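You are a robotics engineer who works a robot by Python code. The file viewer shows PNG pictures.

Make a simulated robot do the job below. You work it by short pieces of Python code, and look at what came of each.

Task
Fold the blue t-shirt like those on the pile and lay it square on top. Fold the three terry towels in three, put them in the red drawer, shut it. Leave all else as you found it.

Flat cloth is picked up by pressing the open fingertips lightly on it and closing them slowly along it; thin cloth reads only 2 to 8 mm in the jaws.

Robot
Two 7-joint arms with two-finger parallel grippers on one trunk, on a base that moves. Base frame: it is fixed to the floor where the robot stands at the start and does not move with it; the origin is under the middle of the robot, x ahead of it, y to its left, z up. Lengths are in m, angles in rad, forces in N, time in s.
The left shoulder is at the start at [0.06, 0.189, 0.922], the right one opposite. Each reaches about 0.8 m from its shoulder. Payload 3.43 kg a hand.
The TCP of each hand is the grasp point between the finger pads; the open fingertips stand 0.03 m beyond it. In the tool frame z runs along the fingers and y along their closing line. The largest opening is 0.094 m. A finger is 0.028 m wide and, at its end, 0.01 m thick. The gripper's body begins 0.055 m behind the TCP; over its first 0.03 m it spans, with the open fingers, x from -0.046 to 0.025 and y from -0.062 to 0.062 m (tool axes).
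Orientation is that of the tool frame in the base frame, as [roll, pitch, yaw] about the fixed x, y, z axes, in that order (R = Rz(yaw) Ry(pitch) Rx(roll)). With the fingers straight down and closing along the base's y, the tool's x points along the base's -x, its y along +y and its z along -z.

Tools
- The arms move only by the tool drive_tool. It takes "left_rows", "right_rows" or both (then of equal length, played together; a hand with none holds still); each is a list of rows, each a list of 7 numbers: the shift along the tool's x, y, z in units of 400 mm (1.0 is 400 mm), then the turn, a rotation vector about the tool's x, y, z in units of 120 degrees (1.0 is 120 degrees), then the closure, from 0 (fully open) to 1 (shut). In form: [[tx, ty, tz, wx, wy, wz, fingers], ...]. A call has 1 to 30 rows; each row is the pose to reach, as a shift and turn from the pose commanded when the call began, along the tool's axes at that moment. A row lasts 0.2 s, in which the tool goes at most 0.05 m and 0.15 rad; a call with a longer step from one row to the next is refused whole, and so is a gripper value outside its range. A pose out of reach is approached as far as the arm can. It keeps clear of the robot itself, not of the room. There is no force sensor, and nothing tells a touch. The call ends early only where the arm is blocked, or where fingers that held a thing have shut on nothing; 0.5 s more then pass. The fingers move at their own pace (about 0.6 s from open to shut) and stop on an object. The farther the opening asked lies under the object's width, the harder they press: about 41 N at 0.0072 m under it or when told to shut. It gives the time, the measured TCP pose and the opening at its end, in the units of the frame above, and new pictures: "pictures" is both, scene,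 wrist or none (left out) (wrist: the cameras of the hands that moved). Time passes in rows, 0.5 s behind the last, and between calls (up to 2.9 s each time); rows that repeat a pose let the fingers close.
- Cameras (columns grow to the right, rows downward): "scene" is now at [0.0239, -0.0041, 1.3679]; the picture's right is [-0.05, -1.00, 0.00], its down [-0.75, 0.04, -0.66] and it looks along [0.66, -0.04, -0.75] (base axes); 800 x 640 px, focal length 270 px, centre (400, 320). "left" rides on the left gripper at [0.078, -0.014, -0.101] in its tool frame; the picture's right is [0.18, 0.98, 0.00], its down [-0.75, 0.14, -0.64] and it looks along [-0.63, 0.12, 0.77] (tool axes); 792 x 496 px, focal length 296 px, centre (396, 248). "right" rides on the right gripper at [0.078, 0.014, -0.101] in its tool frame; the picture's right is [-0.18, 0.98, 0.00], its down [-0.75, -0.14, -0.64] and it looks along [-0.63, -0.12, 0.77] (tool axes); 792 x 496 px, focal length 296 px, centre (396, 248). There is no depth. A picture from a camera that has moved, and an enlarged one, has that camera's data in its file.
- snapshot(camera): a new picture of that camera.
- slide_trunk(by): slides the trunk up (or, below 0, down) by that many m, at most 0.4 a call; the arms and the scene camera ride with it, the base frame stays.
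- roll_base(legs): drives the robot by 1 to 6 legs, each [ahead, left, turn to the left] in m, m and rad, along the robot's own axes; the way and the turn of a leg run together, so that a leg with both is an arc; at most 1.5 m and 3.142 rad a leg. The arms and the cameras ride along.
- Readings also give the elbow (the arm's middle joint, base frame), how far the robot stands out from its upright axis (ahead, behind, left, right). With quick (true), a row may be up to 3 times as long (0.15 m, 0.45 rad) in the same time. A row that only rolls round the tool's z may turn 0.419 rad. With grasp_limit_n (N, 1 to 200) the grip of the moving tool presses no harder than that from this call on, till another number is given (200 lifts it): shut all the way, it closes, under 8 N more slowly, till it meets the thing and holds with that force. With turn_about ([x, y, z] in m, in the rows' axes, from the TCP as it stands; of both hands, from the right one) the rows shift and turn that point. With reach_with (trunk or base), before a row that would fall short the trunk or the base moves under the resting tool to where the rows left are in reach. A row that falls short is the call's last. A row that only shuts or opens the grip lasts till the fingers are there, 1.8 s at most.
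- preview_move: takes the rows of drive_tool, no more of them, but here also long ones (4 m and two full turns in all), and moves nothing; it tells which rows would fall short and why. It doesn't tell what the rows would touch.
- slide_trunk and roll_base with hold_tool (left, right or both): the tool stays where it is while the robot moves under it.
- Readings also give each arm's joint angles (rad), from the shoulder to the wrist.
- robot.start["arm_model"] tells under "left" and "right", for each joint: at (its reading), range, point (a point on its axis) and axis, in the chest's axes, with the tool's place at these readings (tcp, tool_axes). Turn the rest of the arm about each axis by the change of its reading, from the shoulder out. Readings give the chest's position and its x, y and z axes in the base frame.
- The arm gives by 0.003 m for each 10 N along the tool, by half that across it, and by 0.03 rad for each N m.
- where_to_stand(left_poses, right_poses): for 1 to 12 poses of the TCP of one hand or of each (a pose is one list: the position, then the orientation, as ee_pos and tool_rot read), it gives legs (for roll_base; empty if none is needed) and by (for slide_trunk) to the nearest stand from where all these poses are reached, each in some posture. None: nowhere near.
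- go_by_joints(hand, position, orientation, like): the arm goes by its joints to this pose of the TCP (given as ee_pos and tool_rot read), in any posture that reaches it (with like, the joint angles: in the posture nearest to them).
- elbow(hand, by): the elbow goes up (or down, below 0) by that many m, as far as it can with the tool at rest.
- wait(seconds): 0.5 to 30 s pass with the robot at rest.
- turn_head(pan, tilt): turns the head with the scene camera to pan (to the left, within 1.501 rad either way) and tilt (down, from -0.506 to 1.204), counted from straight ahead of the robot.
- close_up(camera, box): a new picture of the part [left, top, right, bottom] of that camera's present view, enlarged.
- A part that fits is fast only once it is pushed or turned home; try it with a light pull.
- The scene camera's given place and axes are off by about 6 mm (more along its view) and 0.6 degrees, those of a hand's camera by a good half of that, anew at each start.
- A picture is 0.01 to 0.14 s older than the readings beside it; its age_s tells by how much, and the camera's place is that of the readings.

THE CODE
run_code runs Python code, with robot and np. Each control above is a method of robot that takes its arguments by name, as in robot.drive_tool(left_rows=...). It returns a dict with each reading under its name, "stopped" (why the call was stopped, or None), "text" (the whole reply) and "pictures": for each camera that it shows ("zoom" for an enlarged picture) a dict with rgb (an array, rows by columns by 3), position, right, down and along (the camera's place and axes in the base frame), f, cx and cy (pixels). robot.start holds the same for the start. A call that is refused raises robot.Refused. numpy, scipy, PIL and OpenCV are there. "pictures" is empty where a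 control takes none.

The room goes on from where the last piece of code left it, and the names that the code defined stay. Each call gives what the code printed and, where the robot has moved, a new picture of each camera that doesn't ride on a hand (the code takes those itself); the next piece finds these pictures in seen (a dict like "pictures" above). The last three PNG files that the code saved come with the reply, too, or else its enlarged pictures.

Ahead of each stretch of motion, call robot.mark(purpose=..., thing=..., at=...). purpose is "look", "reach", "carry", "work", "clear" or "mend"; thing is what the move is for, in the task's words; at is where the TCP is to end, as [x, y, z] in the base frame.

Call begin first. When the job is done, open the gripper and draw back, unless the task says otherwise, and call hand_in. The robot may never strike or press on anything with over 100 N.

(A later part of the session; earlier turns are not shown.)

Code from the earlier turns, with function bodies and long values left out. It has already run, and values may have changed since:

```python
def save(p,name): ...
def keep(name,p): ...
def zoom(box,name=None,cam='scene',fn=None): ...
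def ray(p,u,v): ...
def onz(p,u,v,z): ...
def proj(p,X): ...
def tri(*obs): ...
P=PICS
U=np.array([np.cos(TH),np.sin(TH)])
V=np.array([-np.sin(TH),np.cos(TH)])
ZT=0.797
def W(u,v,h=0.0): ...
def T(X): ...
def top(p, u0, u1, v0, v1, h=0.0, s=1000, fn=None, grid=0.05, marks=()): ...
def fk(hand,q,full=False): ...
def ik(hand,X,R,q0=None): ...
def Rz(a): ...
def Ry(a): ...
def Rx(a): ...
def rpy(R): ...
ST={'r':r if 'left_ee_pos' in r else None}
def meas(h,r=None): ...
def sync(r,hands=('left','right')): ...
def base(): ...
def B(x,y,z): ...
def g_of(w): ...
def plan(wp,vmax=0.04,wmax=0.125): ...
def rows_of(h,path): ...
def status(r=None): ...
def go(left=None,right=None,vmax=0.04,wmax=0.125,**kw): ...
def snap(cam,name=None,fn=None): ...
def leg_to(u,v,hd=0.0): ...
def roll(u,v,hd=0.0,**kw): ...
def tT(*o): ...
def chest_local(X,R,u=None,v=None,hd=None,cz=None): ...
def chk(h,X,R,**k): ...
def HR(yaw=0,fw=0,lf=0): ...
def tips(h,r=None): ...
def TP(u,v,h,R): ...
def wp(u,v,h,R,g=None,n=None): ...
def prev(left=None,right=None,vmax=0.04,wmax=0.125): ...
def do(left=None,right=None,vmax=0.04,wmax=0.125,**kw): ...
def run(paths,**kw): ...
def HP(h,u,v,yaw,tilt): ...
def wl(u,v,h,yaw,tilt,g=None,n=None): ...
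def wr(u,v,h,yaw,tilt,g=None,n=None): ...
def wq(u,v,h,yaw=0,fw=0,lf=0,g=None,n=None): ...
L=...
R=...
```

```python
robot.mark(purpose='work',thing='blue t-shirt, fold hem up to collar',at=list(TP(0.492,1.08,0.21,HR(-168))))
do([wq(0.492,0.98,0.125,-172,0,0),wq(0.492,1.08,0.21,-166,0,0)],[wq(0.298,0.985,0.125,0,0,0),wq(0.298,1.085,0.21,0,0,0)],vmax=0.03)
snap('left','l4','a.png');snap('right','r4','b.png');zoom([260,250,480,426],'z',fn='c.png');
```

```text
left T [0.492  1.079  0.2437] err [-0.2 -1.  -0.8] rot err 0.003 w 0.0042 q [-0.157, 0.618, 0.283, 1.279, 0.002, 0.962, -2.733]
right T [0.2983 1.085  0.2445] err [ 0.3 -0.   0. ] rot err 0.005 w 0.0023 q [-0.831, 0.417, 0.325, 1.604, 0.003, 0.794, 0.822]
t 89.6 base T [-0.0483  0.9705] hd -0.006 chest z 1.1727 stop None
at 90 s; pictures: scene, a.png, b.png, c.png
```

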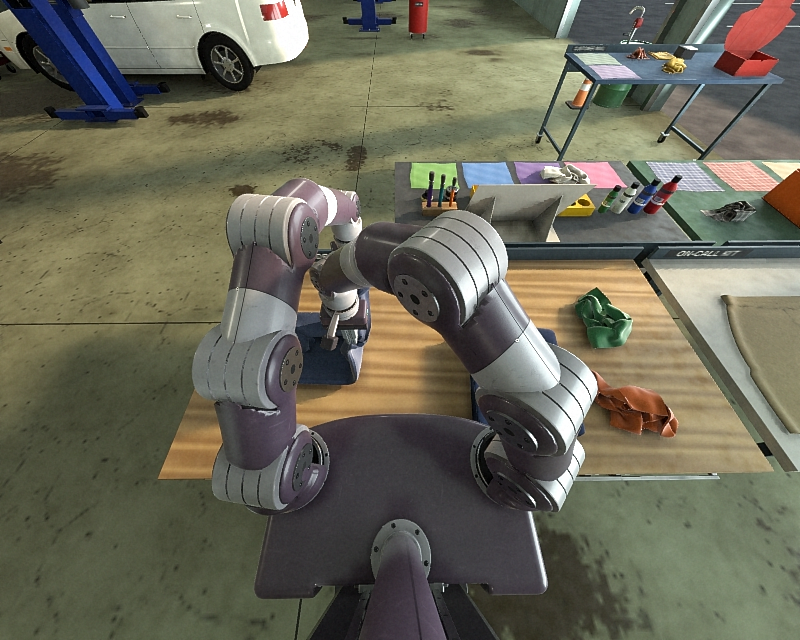

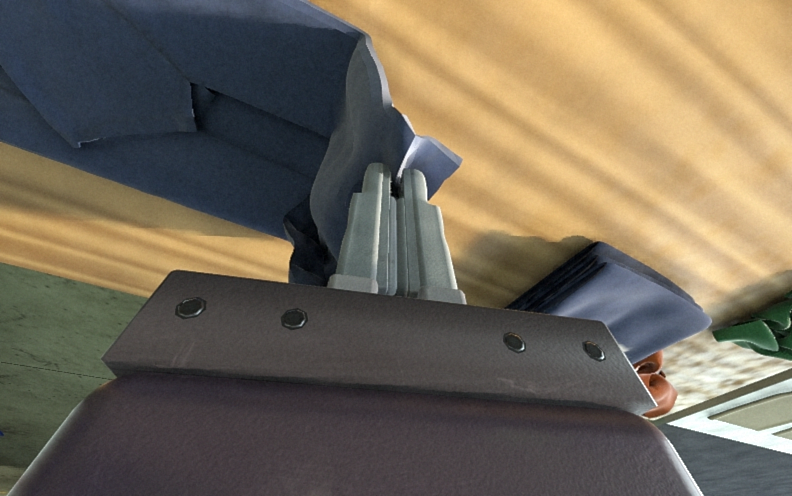

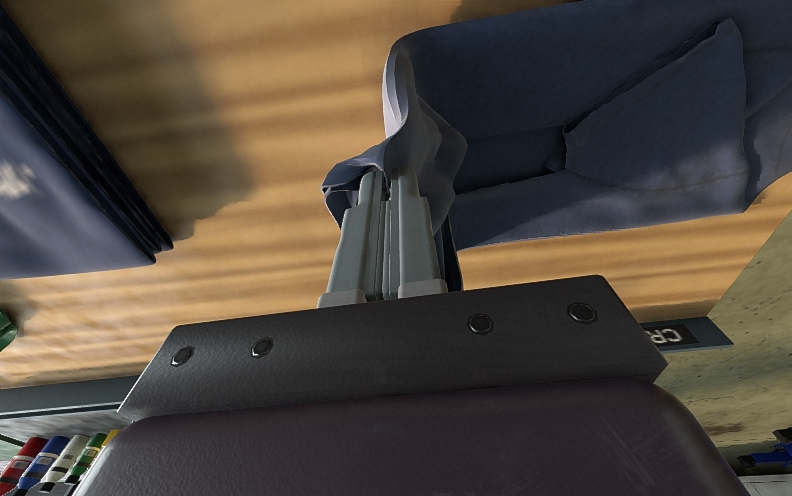

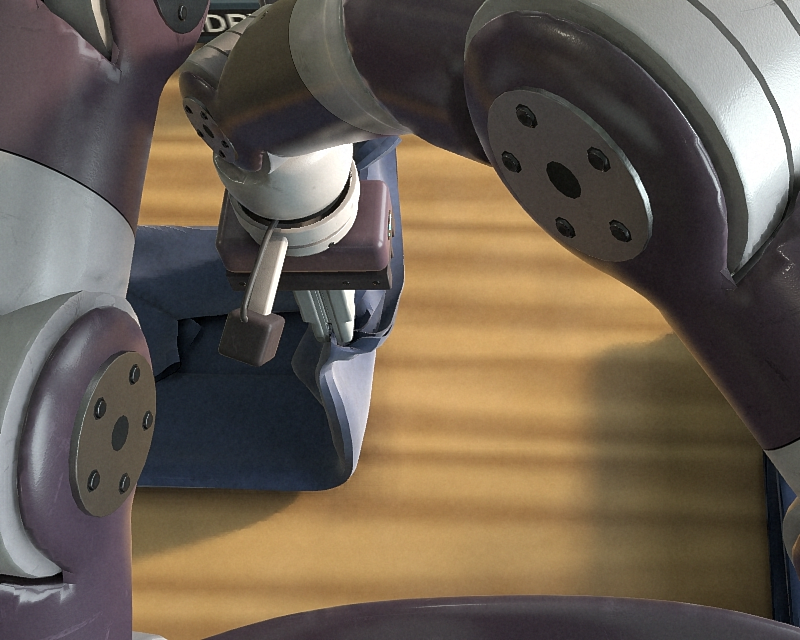

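```python
robot.mark(purpose='work',thing='blue t-shirt, fold hem up to collar',at=list(TP(0.492,1.32,0.21,HR(-168))))
b=base(); d=Rz(-b[2])[:2,:2]@(0.24*V+0.004*U)
r=robot.roll_base(legs=[[float(d[0]),float(d[1]),0.0]]); sync(r); status()
snap('left','l4','a.png');snap('right','r4','b.png');zoom([260,250,480,426],'z',fn='c.png');
L=[wq(0.492,1.40,0.13,-163,0,0),wq(0.492,1.455,0.06,-160,0,0),wq(0.492,1.468,0.03,-160,0,0,None,2)]
R=[wq(0.298,1.41,0.13,0,4,0),wq(0.298,1.465,0.06,0,8,0),wq(0.298,1.478,0.03,0,8,0,None,2)]
print(prev(L,R,vmax=0.03))
```

```text
left T [0.4959 1.3211 0.2435] err [0. 0. 0.] rot err 0.000 w 0.0042 q [-0.155, 0.616, 0.284, 1.281, 0.003, 0.96, -2.735]
right T [0.3021 1.3256 0.244 ] err [0. 0. 0.] rot err 0.000 w 0.0023 q [-0.831, 0.417, 0.325, 1.606, 0.002, 0.792, 0.824]
t 92.3 base T [-0.0367  1.2075] hd -0.006 chest z 1.1727 stop None
True
at 93 s; pictures: scene, a.png, b.png, c.png
```

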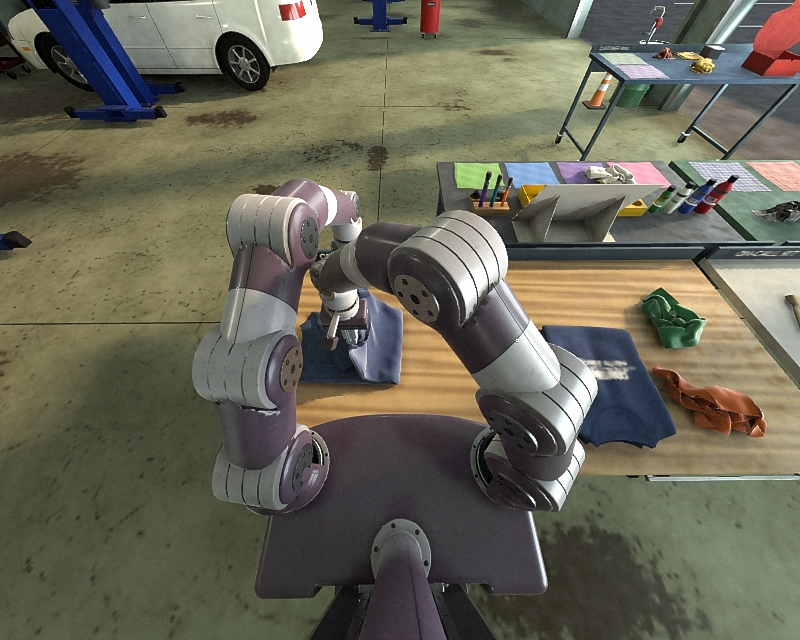

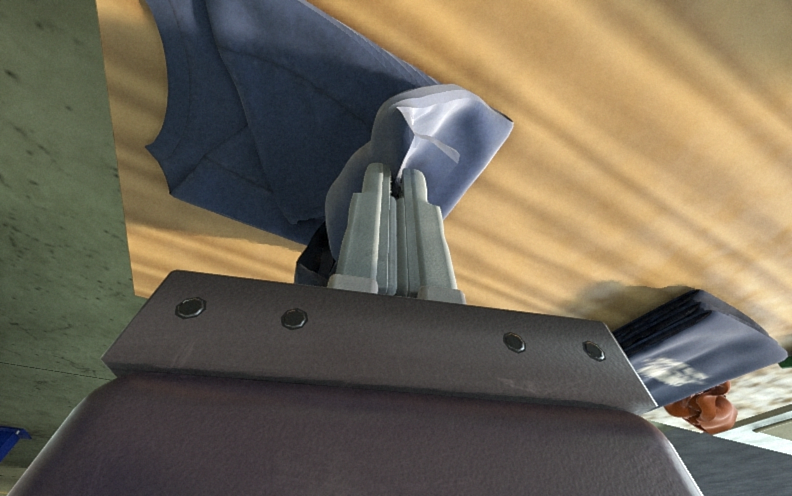

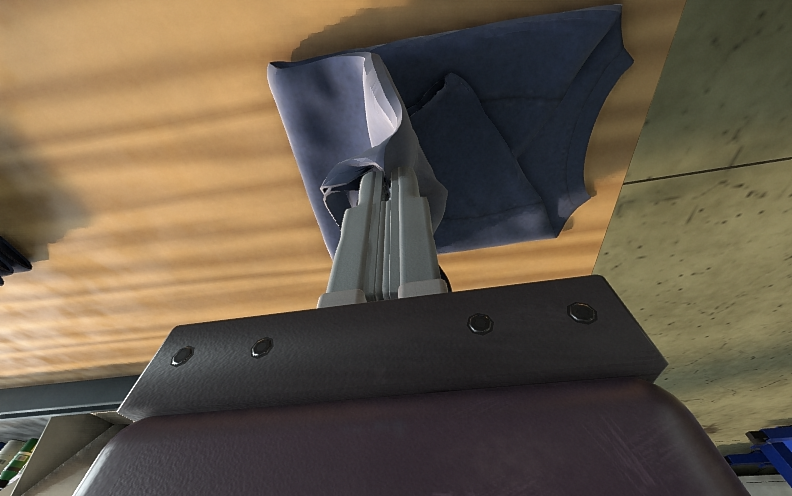

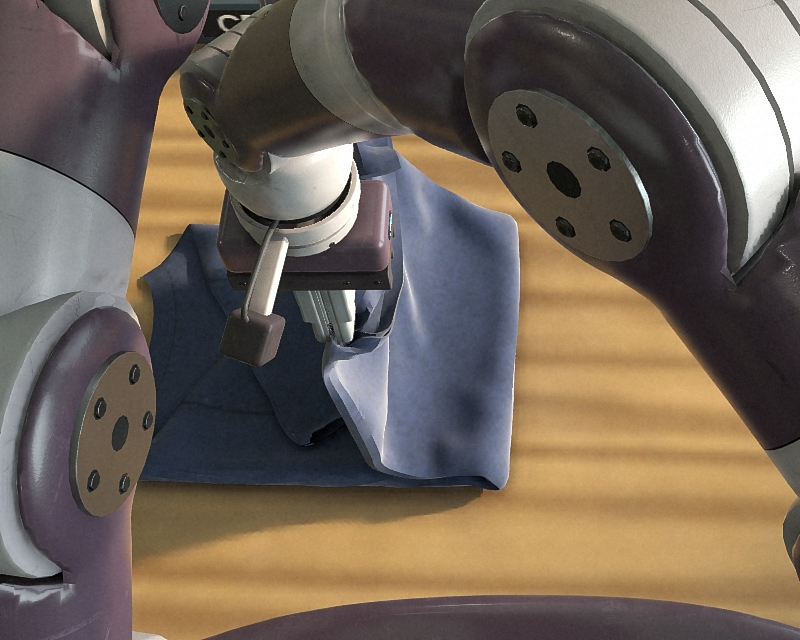

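```python
print([T(onz(P['z'],*pt,ZT+0.014)) for pt in [(517,222),(507,487),(514,350)]],[T(onz(P['z'],*pt,ZT+0.006)) for pt in [(190,225),(138,278)]])
print(T(onz(P['l4'],514,122,ZT+0.012)),T(onz(P['r4'],267,65,ZT+0.012)),[T(onz(P['r4'],*pt,ZT+0.005)) for pt in [(622,6),(634,60),(591,198),(557,237)]])
```

```text
[array([0.5241, 1.197 , 0.014 ]), array([0.2548, 1.2086, 0.014 ]), array([0.3831, 1.2014, 0.014 ])] [array([0.5283, 1.5218, 0.006 ]), array([0.467 , 1.5613, 0.006 ])]
[0.5284 1.1936 0.012 ] [0.2491 1.2071 0.012 ] [array([0.2664, 1.535 , 0.005 ]), array([0.3125, 1.5586, 0.005 ]), array([0.4683, 1.5526, 0.005 ]), array([0.5277, 1.5189, 0.005 ])]
at 93 s; pictures: none, as the robot has not moved
```

```python
L=[wq(0.494,1.39,0.135,-163,0,0),wq(0.494,1.443,0.06,-160,0,0),wq(0.494,1.457,0.026,-160,0,0,None,2)]
R=[wq(0.30,1.40,0.135,0,4,0),wq(0.30,1.453,0.06,0,8,0),wq(0.30,1.467,0.026,0,8,0,None,2)]
robot.mark(purpose='work',thing='blue t-shirt, fold hem up to collar',at=list(L[-1][0]))
do(L,R,vmax=0.03)
snap('left','l4','a.png');snap('right','r4','b.png');zoom([260,250,480,426],'z',fn='c.png');
```

```text
STOPPED/SHORT time: 95.3
left_ee_pos: [1.3205, 1.0134, 0.9006]
left_tool_rot: [3.136, 0.004, 0.103]
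left_width: 0.0042
left_joint angles: [0.093, 0.85, 0.351, 1.283, 0.009, 0.656, -2.896]
left_elbow: [1.1281, 1.042, 1.3011]
right_ee_pos: [1.1344, 1.0676, 0.9025]
right_tool_rot: [3.141, 0.122, 2.901]
right_width: 0.0023
right_joint angles: [-1.04, 0.916, 0.349, 1.133, -0.168, 0.688, 1.164]
right_elbow: [0.962, 0.9228, 1.282]
left joints allow a turn about the tool's z of: [0.0, -5.76]
right joints allow a turn about the tool's z of: [1.745, -1.222]
trunk travel left (down, up): [-0.743, 0.247]
robot x, y, heading: [0.7511, 0.9127, -0.241]
stands out: [0.63, 0.26, 0.3, 0.28]
chest position: [0.7506, 0.9161, 1.1705]
chest axes: [[0.9708, -0.2398, -0.0019], [0.2398, 0.9708, -0.0016], [0.0022, 0.0011, 1.0]]
head pan, tilt: [0.0, 0.998]
stopped in row 9 (right hand): the arm was blocked; the commanded pose is now the measured one
left T [0.4935 1.4383 0.1036] err [ -4.8 -18.1  43.1] rot err 0.013 w 0.0042 q [0.093, 0.85, 0.351, 1.283, 0.009, 0.656, -2.896]
right T [0.2999 1.4475 0.1055] err [ -0.6 -19.9  45.3] rot err 0.018 w 0.0023 q [-1.04, 0.916, 0.349, 1.133, -0.168, 0.688, 1.164]
t 95.3 base T [-0.0367  1.2075] hd -0.006 chest z 1.1705 stop stopped in row 9 (right hand): the arm was blocked; the commanded pose is now the measured one
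at 96 s; pictures: scene, a.png, b.png, c.png
```

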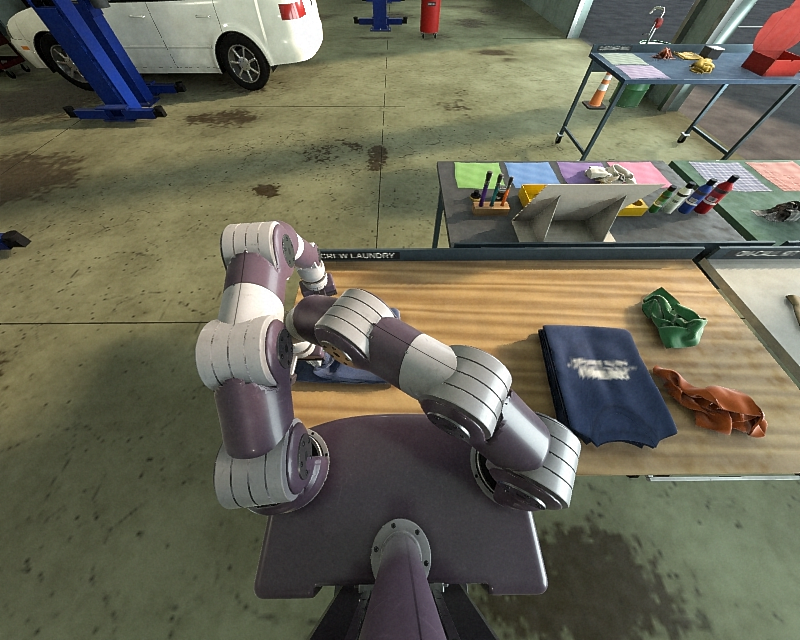

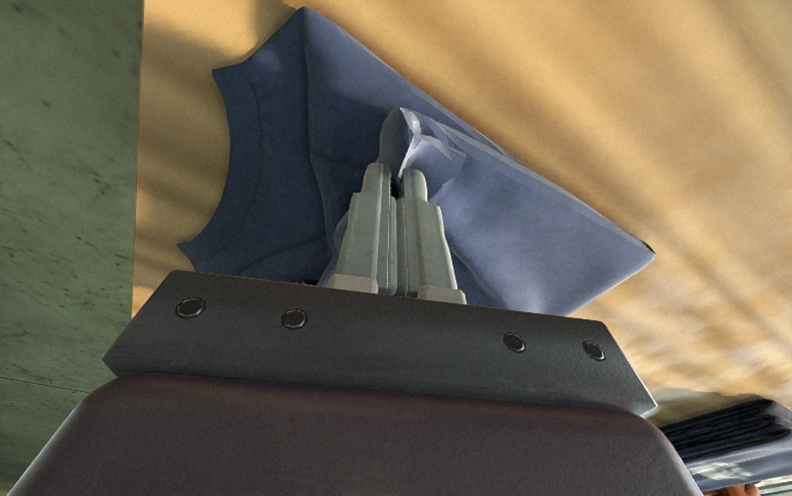

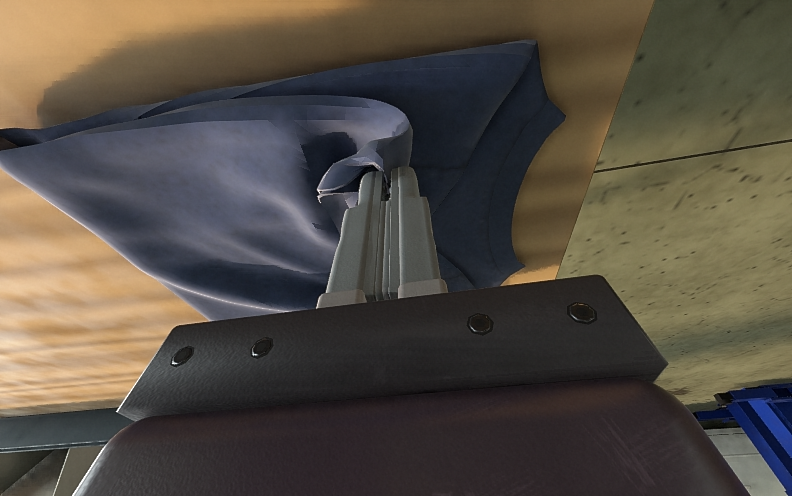

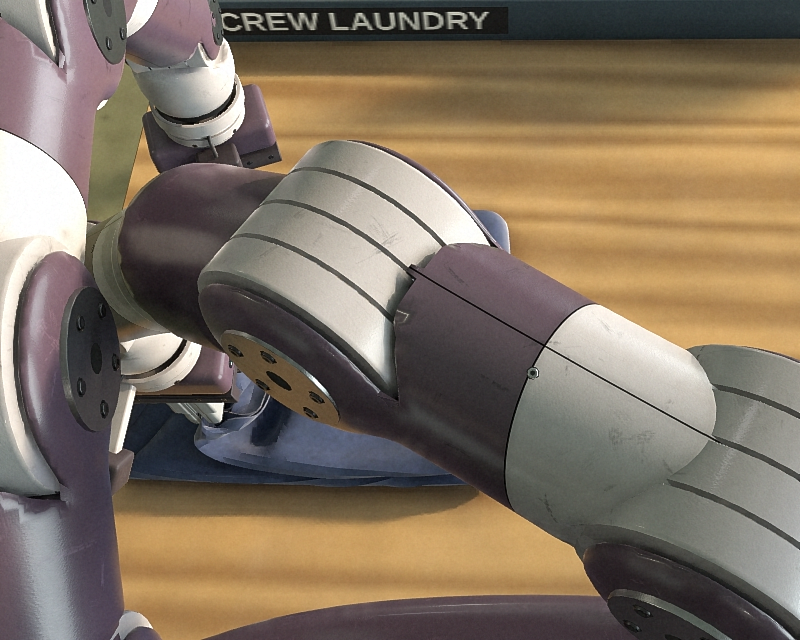

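```python
def segd(a,b,c,d):
    t=np.linspace(0,1,21); A=a+t[:,None]*(b-a); C=c+t[:,None]*(d-c); D=np.linalg.norm(A[:,None]-C[None],axis=2); return D.min()
def chain(h,q):
    X,R,pts=fk(h,q,True); return np.vstack([pts[1:],X])
def clear(qL,qR):
    a=chain('left',qL); b=chain('right',qR); names=['l1','l2','el','fore','wrist','hand']
    out=sorted((round(segd(a[i],a[i+1],b[j],b[j+1]),3),names[i],names[j]) for i in range(6) for j in range(6)); return out[:4]
qL=ST['r']['left_joint angles'];qR=ST['r']['right_joint angles']
print(clear(qL,qR)); print(chain('left',qL).round(3)); print(chain('right',qR).round(3))
for fw in (8,0,-5):
  for hh,vv in ((0.05,1.458),(0.026,1.467)):
    Rl=HR(-160);Rr=HR(0,fw)
    q1,e,_=ik('left',*chest_local(TP(0.494,vv-0.01,hh,Rl),Rl),qL); q2,e2,e3=ik('right',*chest_local(TP(0.30,vv,hh,Rr),Rr),qR)
    print(fw,hh,q1.round(2),q2.round(2),round(e2,4),clear(q1,q2)[:2])
```

```text
[(np.float64(0.085), 'l2', 'fore'), (np.float64(0.086), 'l2', 'el'), (np.float64(0.103), 'l1', 'el'), (np.float64(0.103), 'l1', 'fore')]
[[ 0.059  0.189  0.   ]
 [ 0.177  0.2    0.105]
 [ 0.337  0.215  0.131]
 [ 0.417  0.222  0.084]
 [ 0.529  0.232 -0.062]
 [ 0.53   0.232 -0.132]
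 [ 0.53   0.232 -0.267]]
[[ 0.059 -0.189  0.   ]
 [ 0.122 -0.08   0.097]
 [ 0.204  0.059  0.112]
 [ 0.247  0.132  0.072]
 [ 0.31   0.239 -0.063]
 [ 0.319  0.239 -0.133]
 [ 0.336  0.239 -0.267]]
8 0.05 [ 0.12  0.91  0.35  1.25  0.    0.63 -2.9 ] [-1.07  1.    0.34  1.07 -0.19  0.68  1.21] 0.0 [(np.float64(0.085), 'l2', 'el'), (np.float64(0.085), 'l2', 'fore')]
8 0.026 [ 0.13  0.97  0.36  1.21  0.    0.6  -2.92] [-1.07  1.09  0.31  0.99 -0.19  0.69  1.21] 0.0 [(np.float64(0.091), 'l2', 'el'), (np.float64(0.091), 'l2', 'fore')]
0 0.05 [ 0.12  0.91  0.35  1.25  0.    0.63 -2.9 ] [-1.01  1.07  0.28  0.99  0.    0.81  1.  ] 0.0 [(np.float64(0.095), 'l2', 'el'), (np.float64(0.095), 'l2', 'fore')]
0 0.026 [ 0.13  0.97  0.36  1.21  0.    0.6  -2.92] [-1.02  1.17  0.25  0.91  0.    0.81  1.01] 0.0 [(np.float64(0.101), 'l2', 'el'), (np.float64(0.101), 'l2', 'fore')]
-5 0.05 [ 0.12  0.91  0.35  1.25  0.    0.63 -2.9 ] [-0.98  1.13  0.24  0.93  0.09  0.9   0.91] 0.0 [(np.float64(0.104), 'l2', 'el'), (np.float64(0.104), 'l2', 'fore')]
-5 0.026 [ 0.13  0.97  0.36  1.21  0.    0.6  -2.92] [-0.99  1.23  0.2   0.85  0.09  0.91  0.92] 0.0 [(np.float64(0.11), 'l2', 'el'), (np.float64(0.11), 'l2', 'fore')]
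at 96 s; pictures: none, as the robot has not moved
```

```python
def simclear(paths,verbose=True):
    q={h:np.array(ST['r'][h+'_joint angles']) for h in ('left','right')}; n=len(next(iter(paths.values()))); res=[]
    for i in range(n):
        for h,p in paths.items(): q[h]=ik(h,*chest_local(p[i][0],p[i][1]),q[h])[0]
        res.append(clear(q['left'],q['right'])[0])
    if verbose: print('arm clearance',[float(a[0]) for a in res],min(res)[1:])
    return min(res)[0]
def sim(left=None,right=None,vmax=0.04,wmax=0.125):
    return simclear(plan({h:w for h,w in (('left',left),('right',right)) if w},vmax,wmax))
L=[wq(0.494,1.443,0.062,-160,4,-6,None,2),wq(0.494,1.457,0.026,-158,5,-8,None,3)]
R=[wq(0.301,1.448,0.062,0,-4,0,None,2),wq(0.302,1.464,0.028,0,-5,0,None,3)]
sim(L,R); print(prev(L,R))
```

```text
arm clearance [0.097, 0.059, 0.06, 0.059, 0.061] ('el', 'fore')
5 rows; left hand would fall short: row 2, 3, 4, 5 (row 2: joint 7 at its end (1 is at the shoulder); short by 0.005 m and 0.052 rad; another posture of the arm reaches the last pose; with reach_with the robot looks for a place from which the rows are in reach)
False
at 96 s; pictures: scene
```

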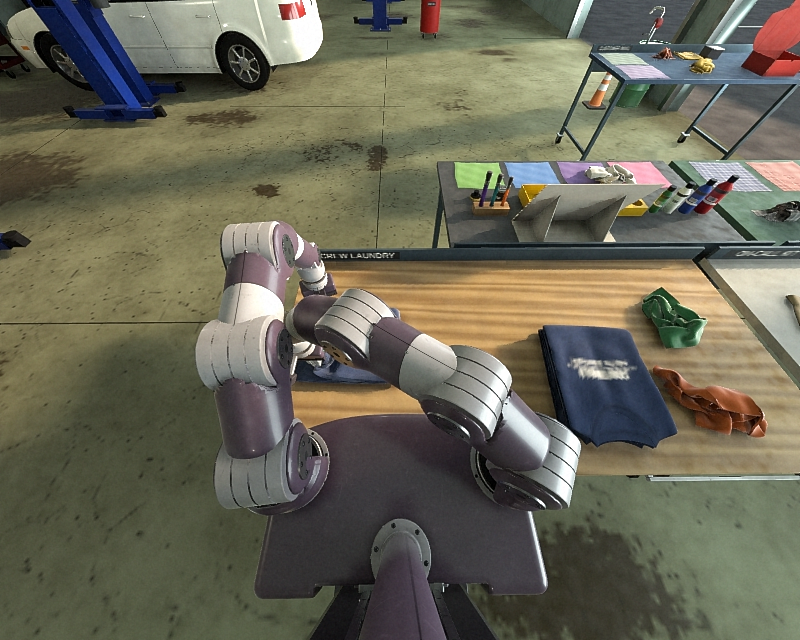

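```python
for yaw,lf,fwl in [(-158,0,0),(-148,-5,0),(-148,-5,-5),(-142,-8,-3)]:
    L=[wq(0.494,1.443,0.062,(yaw-160)/2,fwl/2,lf/2,None,2),wq(0.494,1.457,0.026,yaw,fwl,lf,None,3)]
    R=[wq(0.301,1.448,0.062,0,-4,0,None,2),wq(0.302,1.464,0.028,0,-5,0,None,3)]
    sim(L,R); print(yaw,lf,fwl,prev(L,R))
```

```text
arm clearance [0.092, 0.101, 0.103, 0.106, 0.109] ('l2', 'el')
-158 0 0 True
arm clearance [0.093, 0.104, 0.107, 0.11, 0.114] ('l2', 'fore')
-148 -5 0 True
arm clearance [0.091, 0.1, 0.102, 0.103, 0.105] ('l2', 'fore')
-148 -5 -5 True
arm clearance [0.093, 0.103, 0.106, 0.109, 0.112] ('l2', 'el')
-142 -8 -3 True
at 96 s; pictures: scene
```

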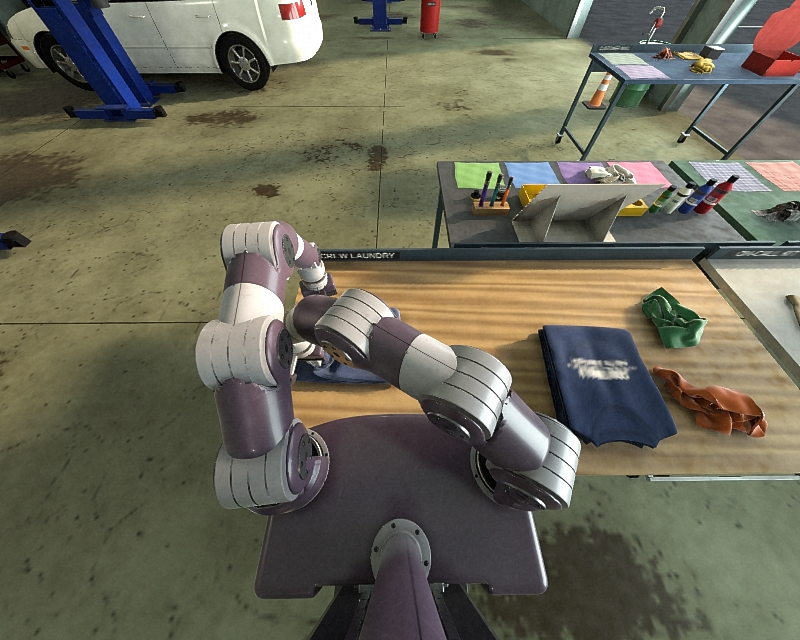

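```python
L=[wq(0.494,1.443,0.062,-158,0,-1,None,2),wq(0.494,1.458,0.026,-156,0,-2,None,3)]
R=[wq(0.301,1.448,0.062,0,-4,0,None,2),wq(0.302,1.465,0.028,0,-5,0,None,3)]
robot.mark(purpose='work',thing='blue t-shirt, fold hem up to collar',at=list(L[-1][0]))
do(L,R)
snap('left','l4','a.png');snap('right','r4','b.png');
```

```text
left T [0.4938 1.4587 0.0614] err [-0.3 -0.3  0.9] rot err 0.004 w 0.0042 q [0.147, 0.958, 0.361, 1.213, 0.056, 0.609, -2.904]
right T [0.3039 1.4647 0.0623] err [-0.7 -0.1 -0.1] rot err 0.005 w 0.0023 q [-0.981, 1.196, 0.222, 0.878, 0.094, 0.89, 0.915]
t 97.6 base T [-0.0367  1.2075] hd -0.006 chest z 1.1705 stop None
at 99 s; pictures: scene, a.png, b.png
```

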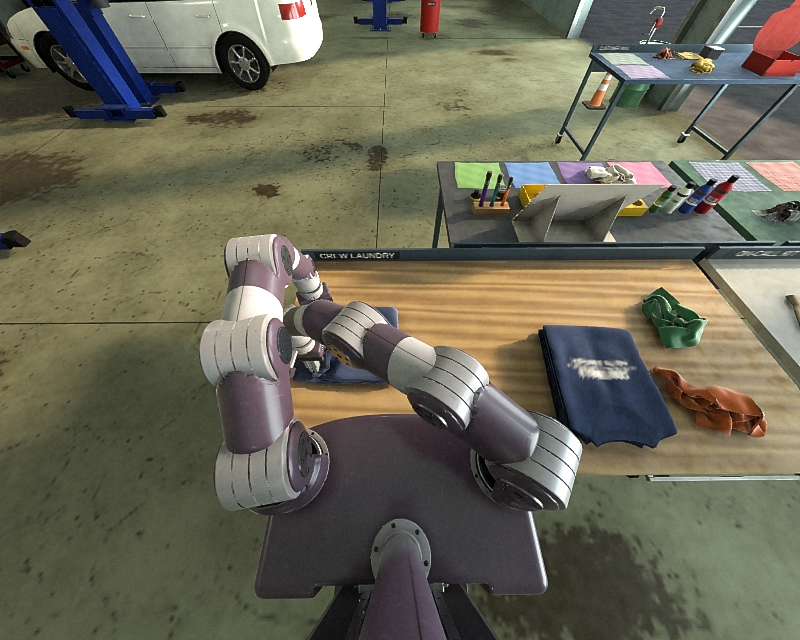

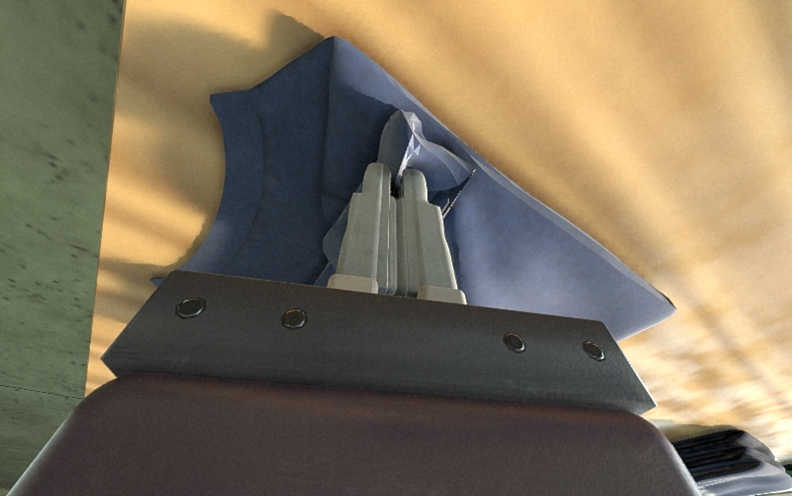

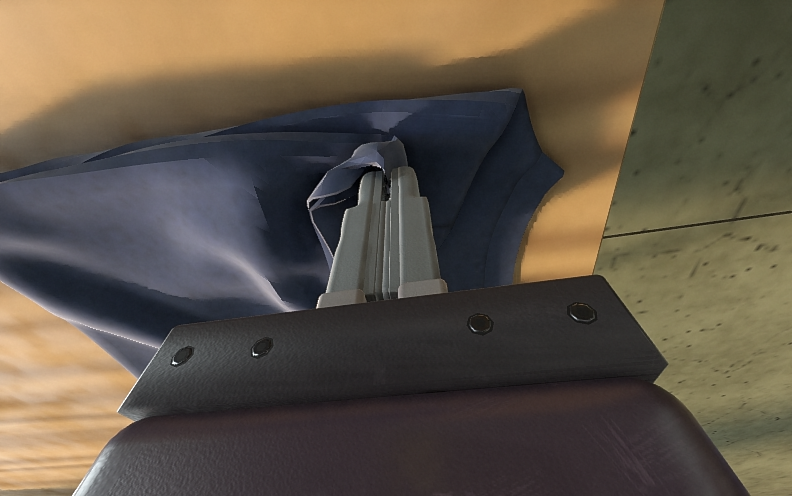

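```python
g=g_of(0.028)
L=[wq(0.494,1.460,0.028,-156,0,-2,g,2),wq(0.494,1.462,0.05,-152,0,-1,g,2),wq(0.494,1.45,0.08,-135,0,0,g,3),wq(0.49,1.43,0.09,-90,0,0,g)]
R=[wq(0.302,1.466,0.03,0,-5,0,g,2),wq(0.304,1.462,0.06,0,-4,0,g,2),wq(0.32,1.38,0.10,0,0,0,g,3),wq(0.40,1.06,0.10,20,0,0,g)]
assert sim(L,R)>0.097
robot.mark(purpose='clear',thing='blue t-shirt, hem',at=list(R[-1][0]))
do(L,R)
snap('left','l4','a.png');zoom([270,280,430,408],'z',fn='b.png');top(P['z'],0.2,0.6,1.12,1.65,h=0.015,s=1500,fn='c.png');
```

```text
arm clearance [0.112, 0.112, 0.108, 0.103, 0.101, 0.108, 0.124, 0.143, 0.165, 0.185, 0.209, 0.236, 0.266, 0.299, 0.333, 0.366] ('l2', 'fore')
left T [0.4902 1.4289 0.1257] err [-0.  -1.1  1.2] rot err 0.012 w 0.0281 q [0.07, 0.78, 0.361, 1.323, -0.01, 0.672, -1.618]
right T [0.3987 1.0586 0.1347] err [-1.6 -1.   0.2] rot err 0.004 w 0.0281 q [-0.108, 0.473, 0.56, 1.642, 0.002, 0.461, -0.25]
t 102.9 base T [-0.0367  1.2076] hd -0.006 chest z 1.1705 stop None
at 103 s; pictures: scene, a.png, b.png, c.png
```

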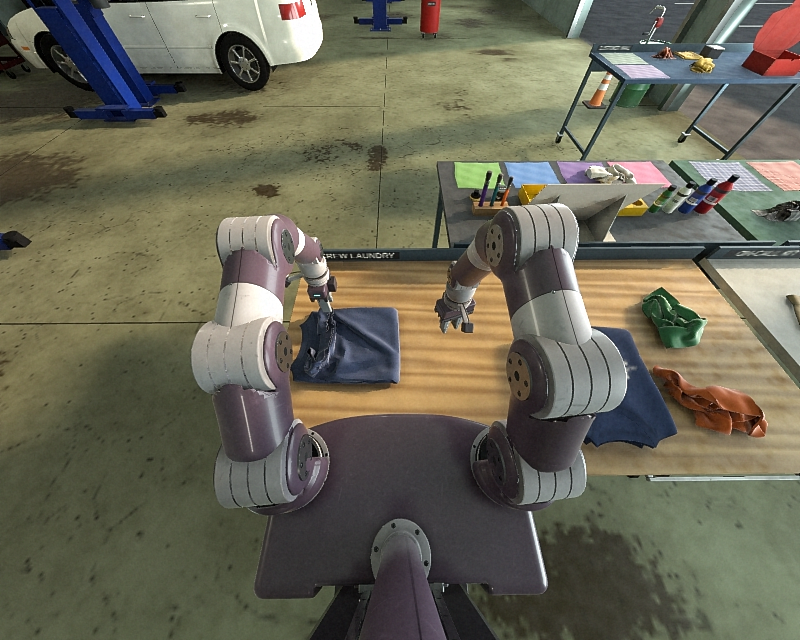

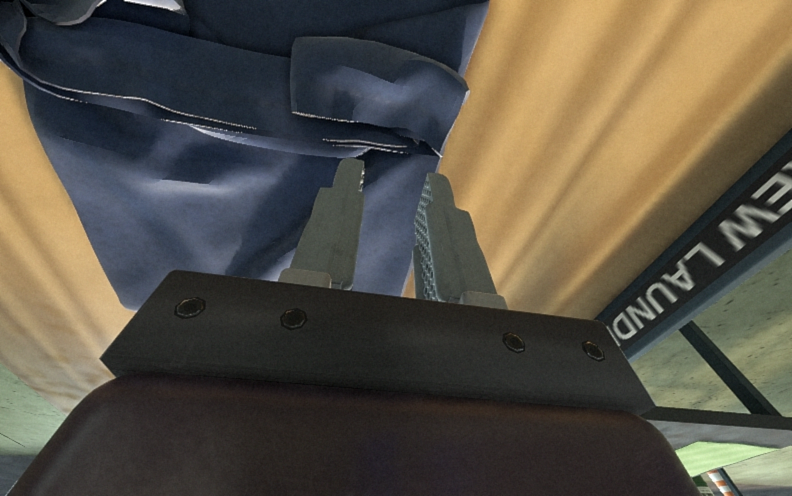

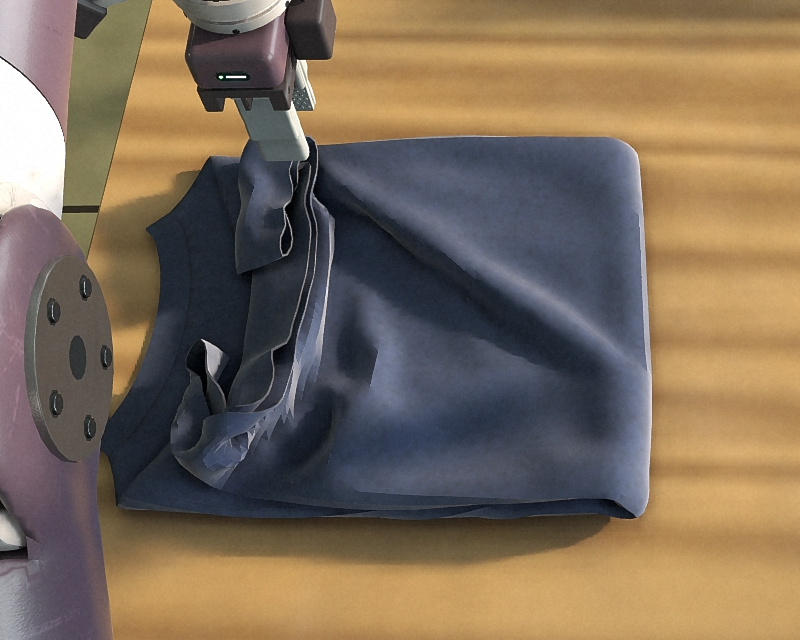

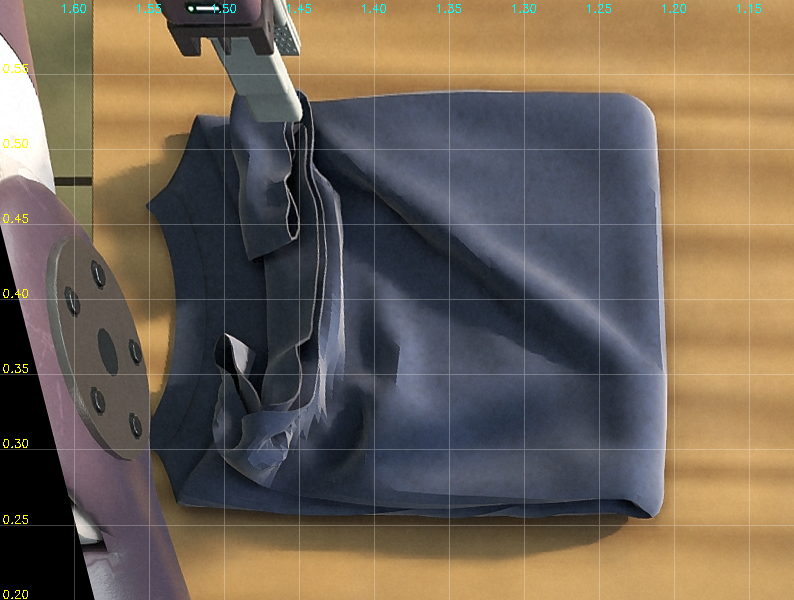

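```python
g=g_of(0.07)
L=[wq(0.47,1.385,0.065,-90,0,0,g,3),wq(0.462,1.385,0.028,-90,0,0,g,2),wq(0.462,1.44,0.023,-90,0,0,g,3),wq(0.462,1.50,0.017,-90,0,0,g,3),wq(0.462,1.55,0.017,-90,0,0,g,3),wq(0.42,1.53,0.08,-90,0,0,g,3),wq(0.35,1.41,0.085,-90,0,0,g,4)]
robot.mark(purpose='work',thing='blue t-shirt, smooth the hem flat',at=list(L[-1][0]))
do(L)
snap('left','l4','a.png');zoom([270,280,430,408],'z',fn='b.png');top(P['z'],0.2,0.6,1.12,1.65,h=0.015,s=1500,fn='c.png');
```

```text
left T [0.3496 1.4075 0.121 ] err [-0.9 -2.3  1.5] rot err 0.013 w 0.0699 q [0.033, 0.394, 0.621, 1.827, -0.03, 0.298, -1.562]
right T [0.3992 1.0582 0.1347] err [-1.2 -1.6  0.2] rot err 0.004 w 0.0281 q [-0.11, 0.475, 0.56, 1.639, -0.002, 0.463, -0.244]
t 107.6 base T [-0.0367  1.2075] hd -0.006 chest z 1.1707 stop None
at 108 s; pictures: scene, a.png, b.png, c.png
```

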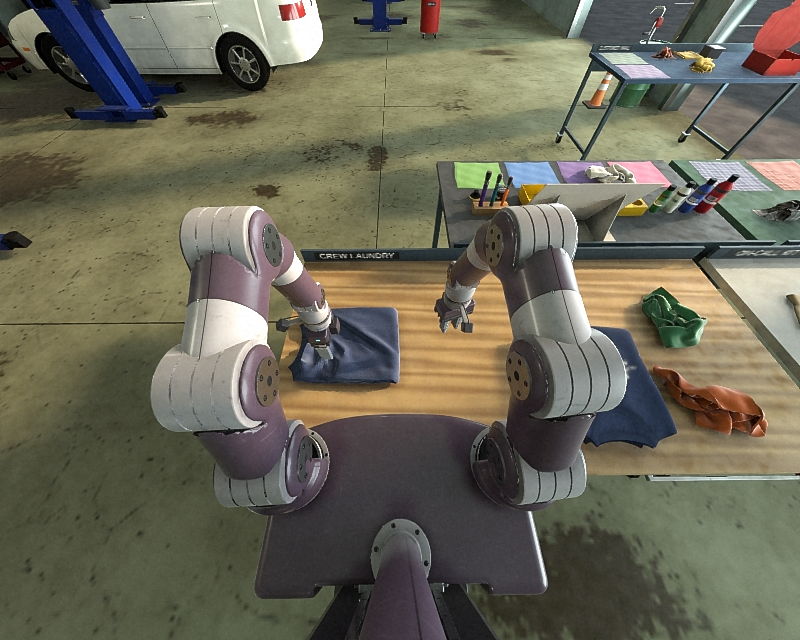

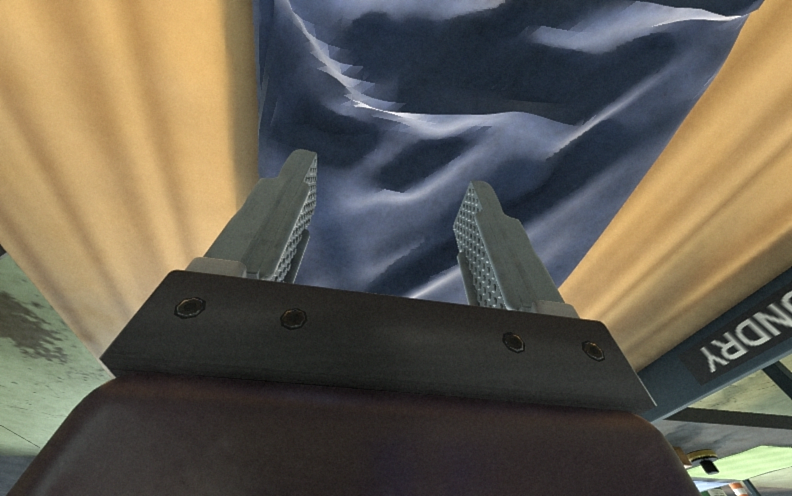

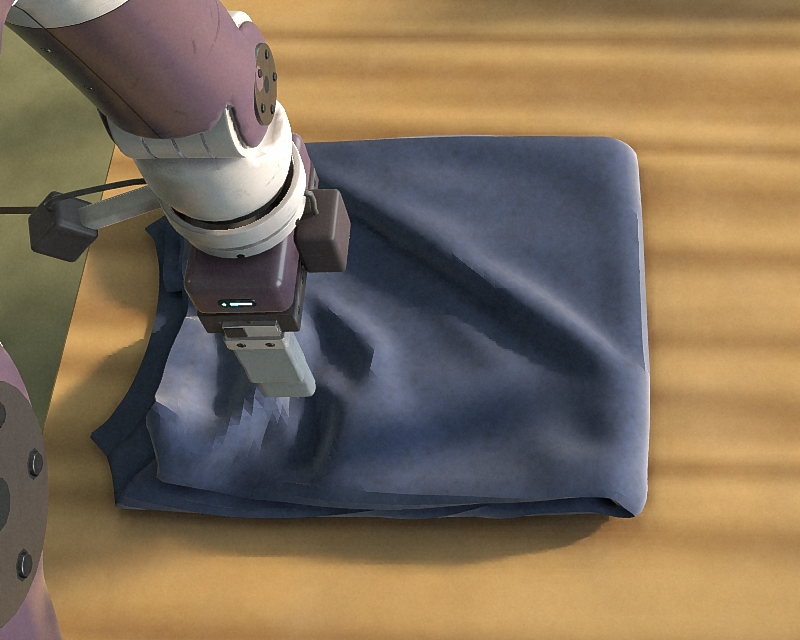

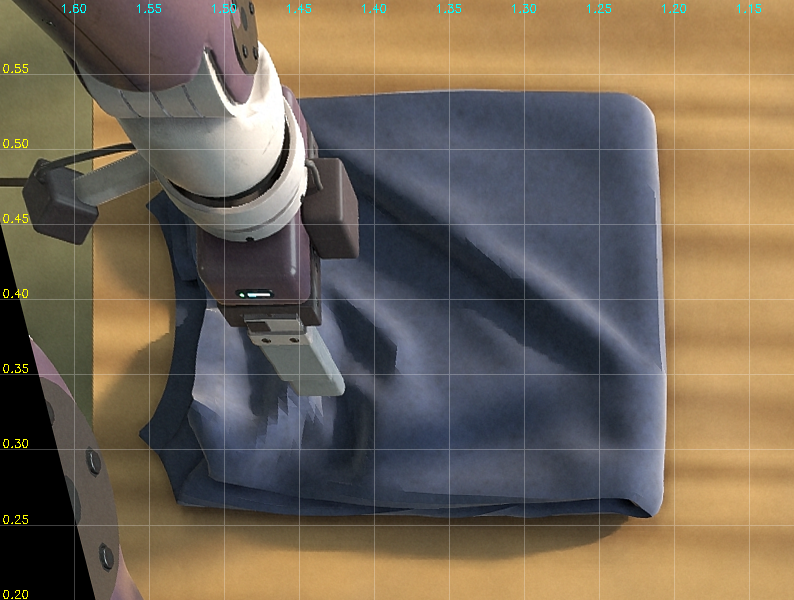

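```python
g=g_of(0.06)
L=[wq(0.335,1.375,0.05,-90,0,0,g,2),wq(0.333,1.375,0.027,-90,0,0,g,2),wq(0.333,1.44,0.022,-90,0,0,g,3),wq(0.333,1.50,0.017,-90,0,0,g,3),wq(0.333,1.55,0.017,-90,0,0,g,3),wq(0.325,1.545,0.07,-85,0,0,g,2)]
robot.mark(purpose='work',thing='blue t-shirt, smooth the hem flat',at=list(L[-1][0]))
do(L)
zoom([270,280,430,408],'z',fn='b.png');top(P['z'],0.2,0.6,1.12,1.65,h=0.02,s=1500,fn='c.png')
g=g_of(0.05)
L=[wq(0.31,1.42,0.09,-50,0,0,g),wq(0.30,1.27,0.08,-10,0,0,g),wq(0.297,1.227,0.05,0,0,0,g)]
R=[wq(0.45,1.10,0.10,90,0,0,g),wq(0.495,1.19,0.08,160,0,0,g),wq(0.497,1.227,0.05,179,0,0,g)]
sim(L,R,wmax=0.145); print(prev(L,R,wmax=0.145))
```

```text
left T [0.3244 1.5431 0.1059] err [-1.  -1.7  1.4] rot err 0.006 w 0.06 q [0.454, 0.45, 0.625, 1.78, -0.009, 0.283, -1.92]
right T [0.3988 1.0588 0.1346] err [-1.5 -0.9  0.1] rot err 0.004 w 0.0281 q [-0.11, 0.476, 0.56, 1.637, -0.002, 0.464, -0.244]
t 111.1 base T [-0.0367  1.2075] hd -0.006 chest z 1.1703 stop None
arm clearance [0.377, 0.377, 0.377, 0.377, 0.376, 0.376, 0.373, 0.361, 0.344, 0.327, 0.307, 0.287, 0.266, 0.245, 0.225, 0.204, 0.184, 0.165, 0.145, 0.126, 0.107] ('fore', 'el')
True
at 111 s; pictures: scene, b.png, c.png
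```

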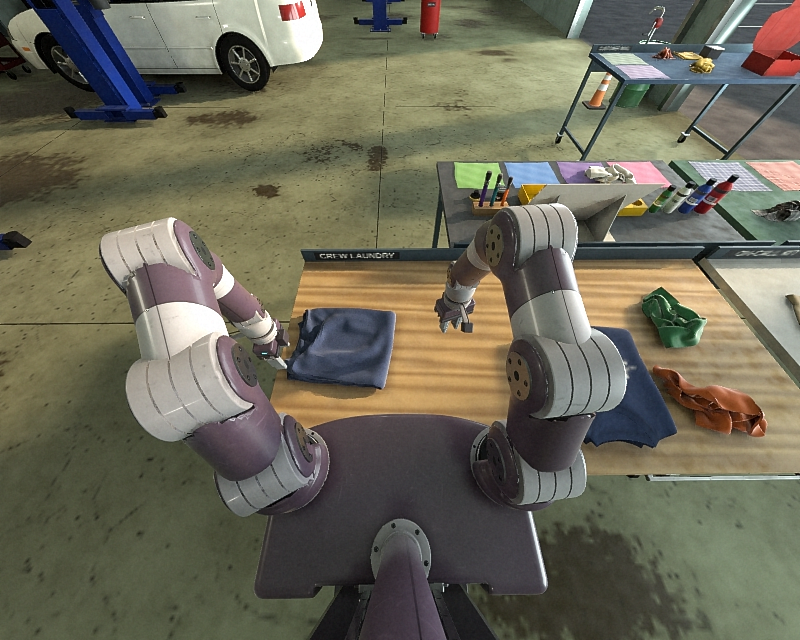

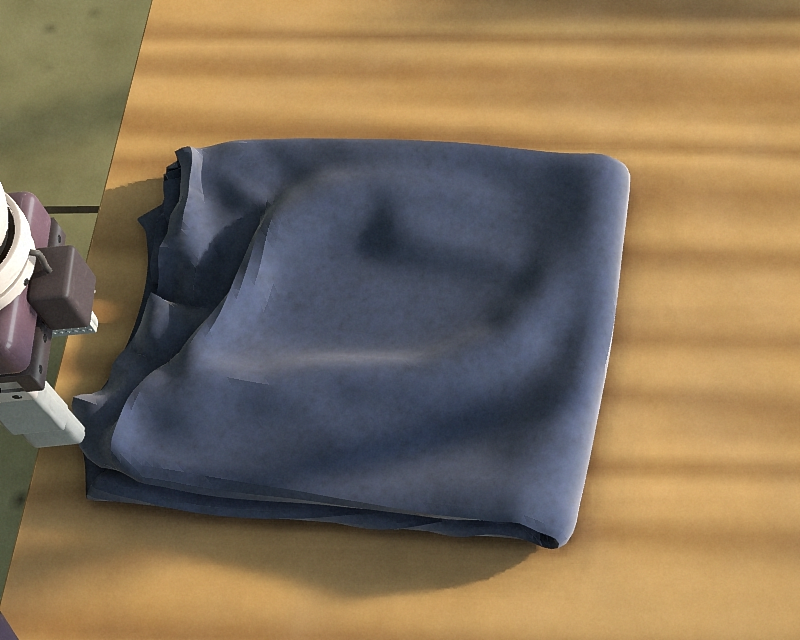

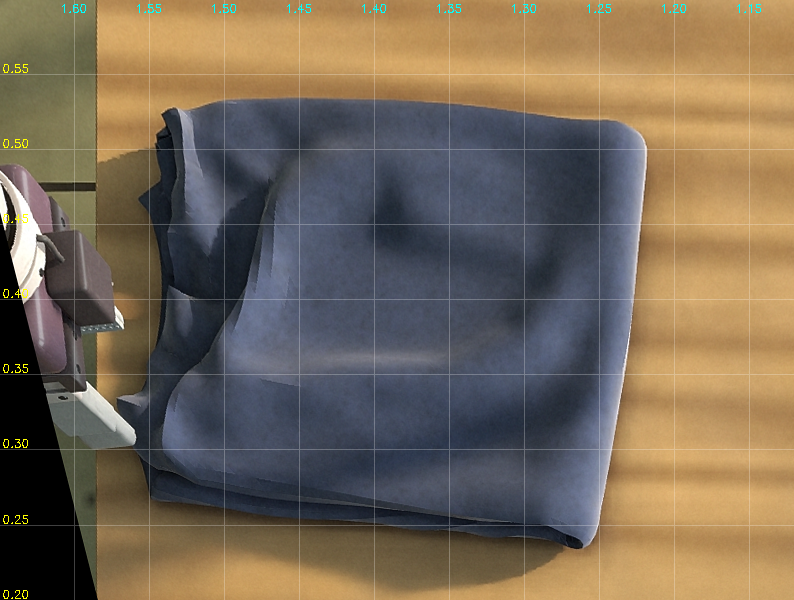

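```python
snap('left','l4','a.png');snap('right','r4','b.png');zoom([280,345,400,405],'z3',fn='c.png');
```

```text
at 111 s; pictures: a.png, b.png, c.png
```

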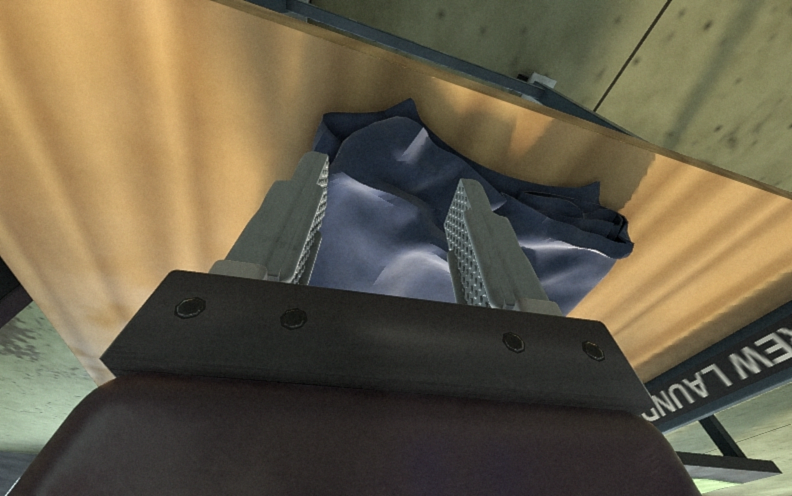

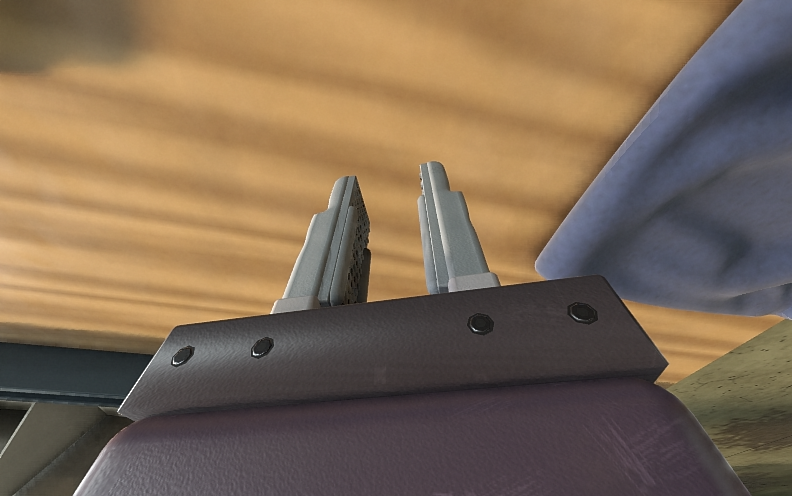

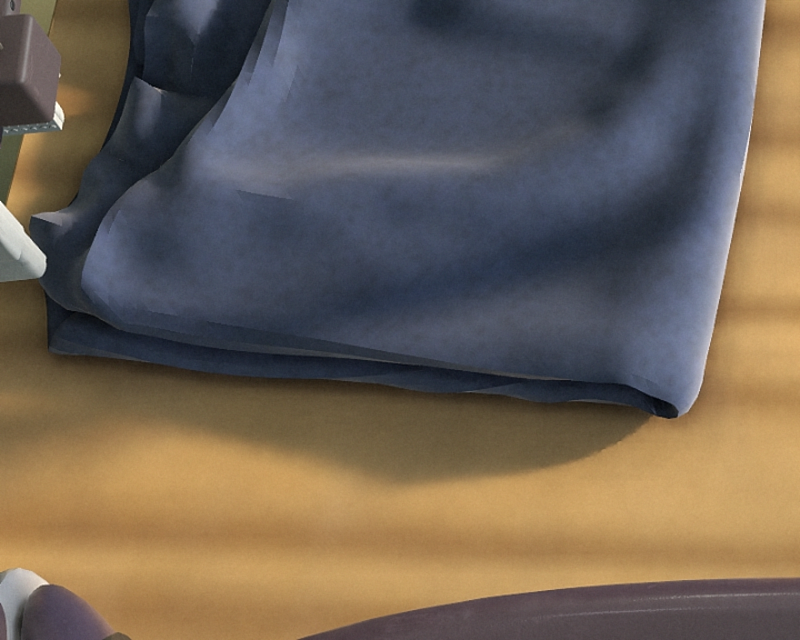

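```python
g=g_of(0.06)
L=[wq(0.31,1.44,0.10,-50,0,0,g),wq(0.29,1.32,0.09,-15,0,4,g),wq(0.282,1.276,0.05,-7.5,0,7,g)]
R=[wq(0.45,1.10,0.10,90,0,0,g),wq(0.48,1.19,0.08,155,0,4,g),wq(0.483,1.249,0.05,172.5,0,7,g)]
c=sim(L+[wq(0.282,1.276,0.005,-7.5,0,7,g),wq(0.279,1.25,0.005,-7.5,0,7,g)],R+[wq(0.483,1.249,0.005,172.5,0,7,g),wq(0.48,1.222,0.005,172.5,0,7,g)],wmax=0.145); print(prev(L,R,wmax=0.145))
```

```text
arm clearance [0.377, 0.377, 0.377, 0.377, 0.376, 0.376, 0.375, 0.372, 0.362, 0.345, 0.327, 0.308, 0.287, 0.266, 0.245, 0.225, 0.204, 0.176, 0.147, 0.131, 0.127, 0.125, 0.124] ('el', 'el')
True
at 111 s; pictures: scene
```

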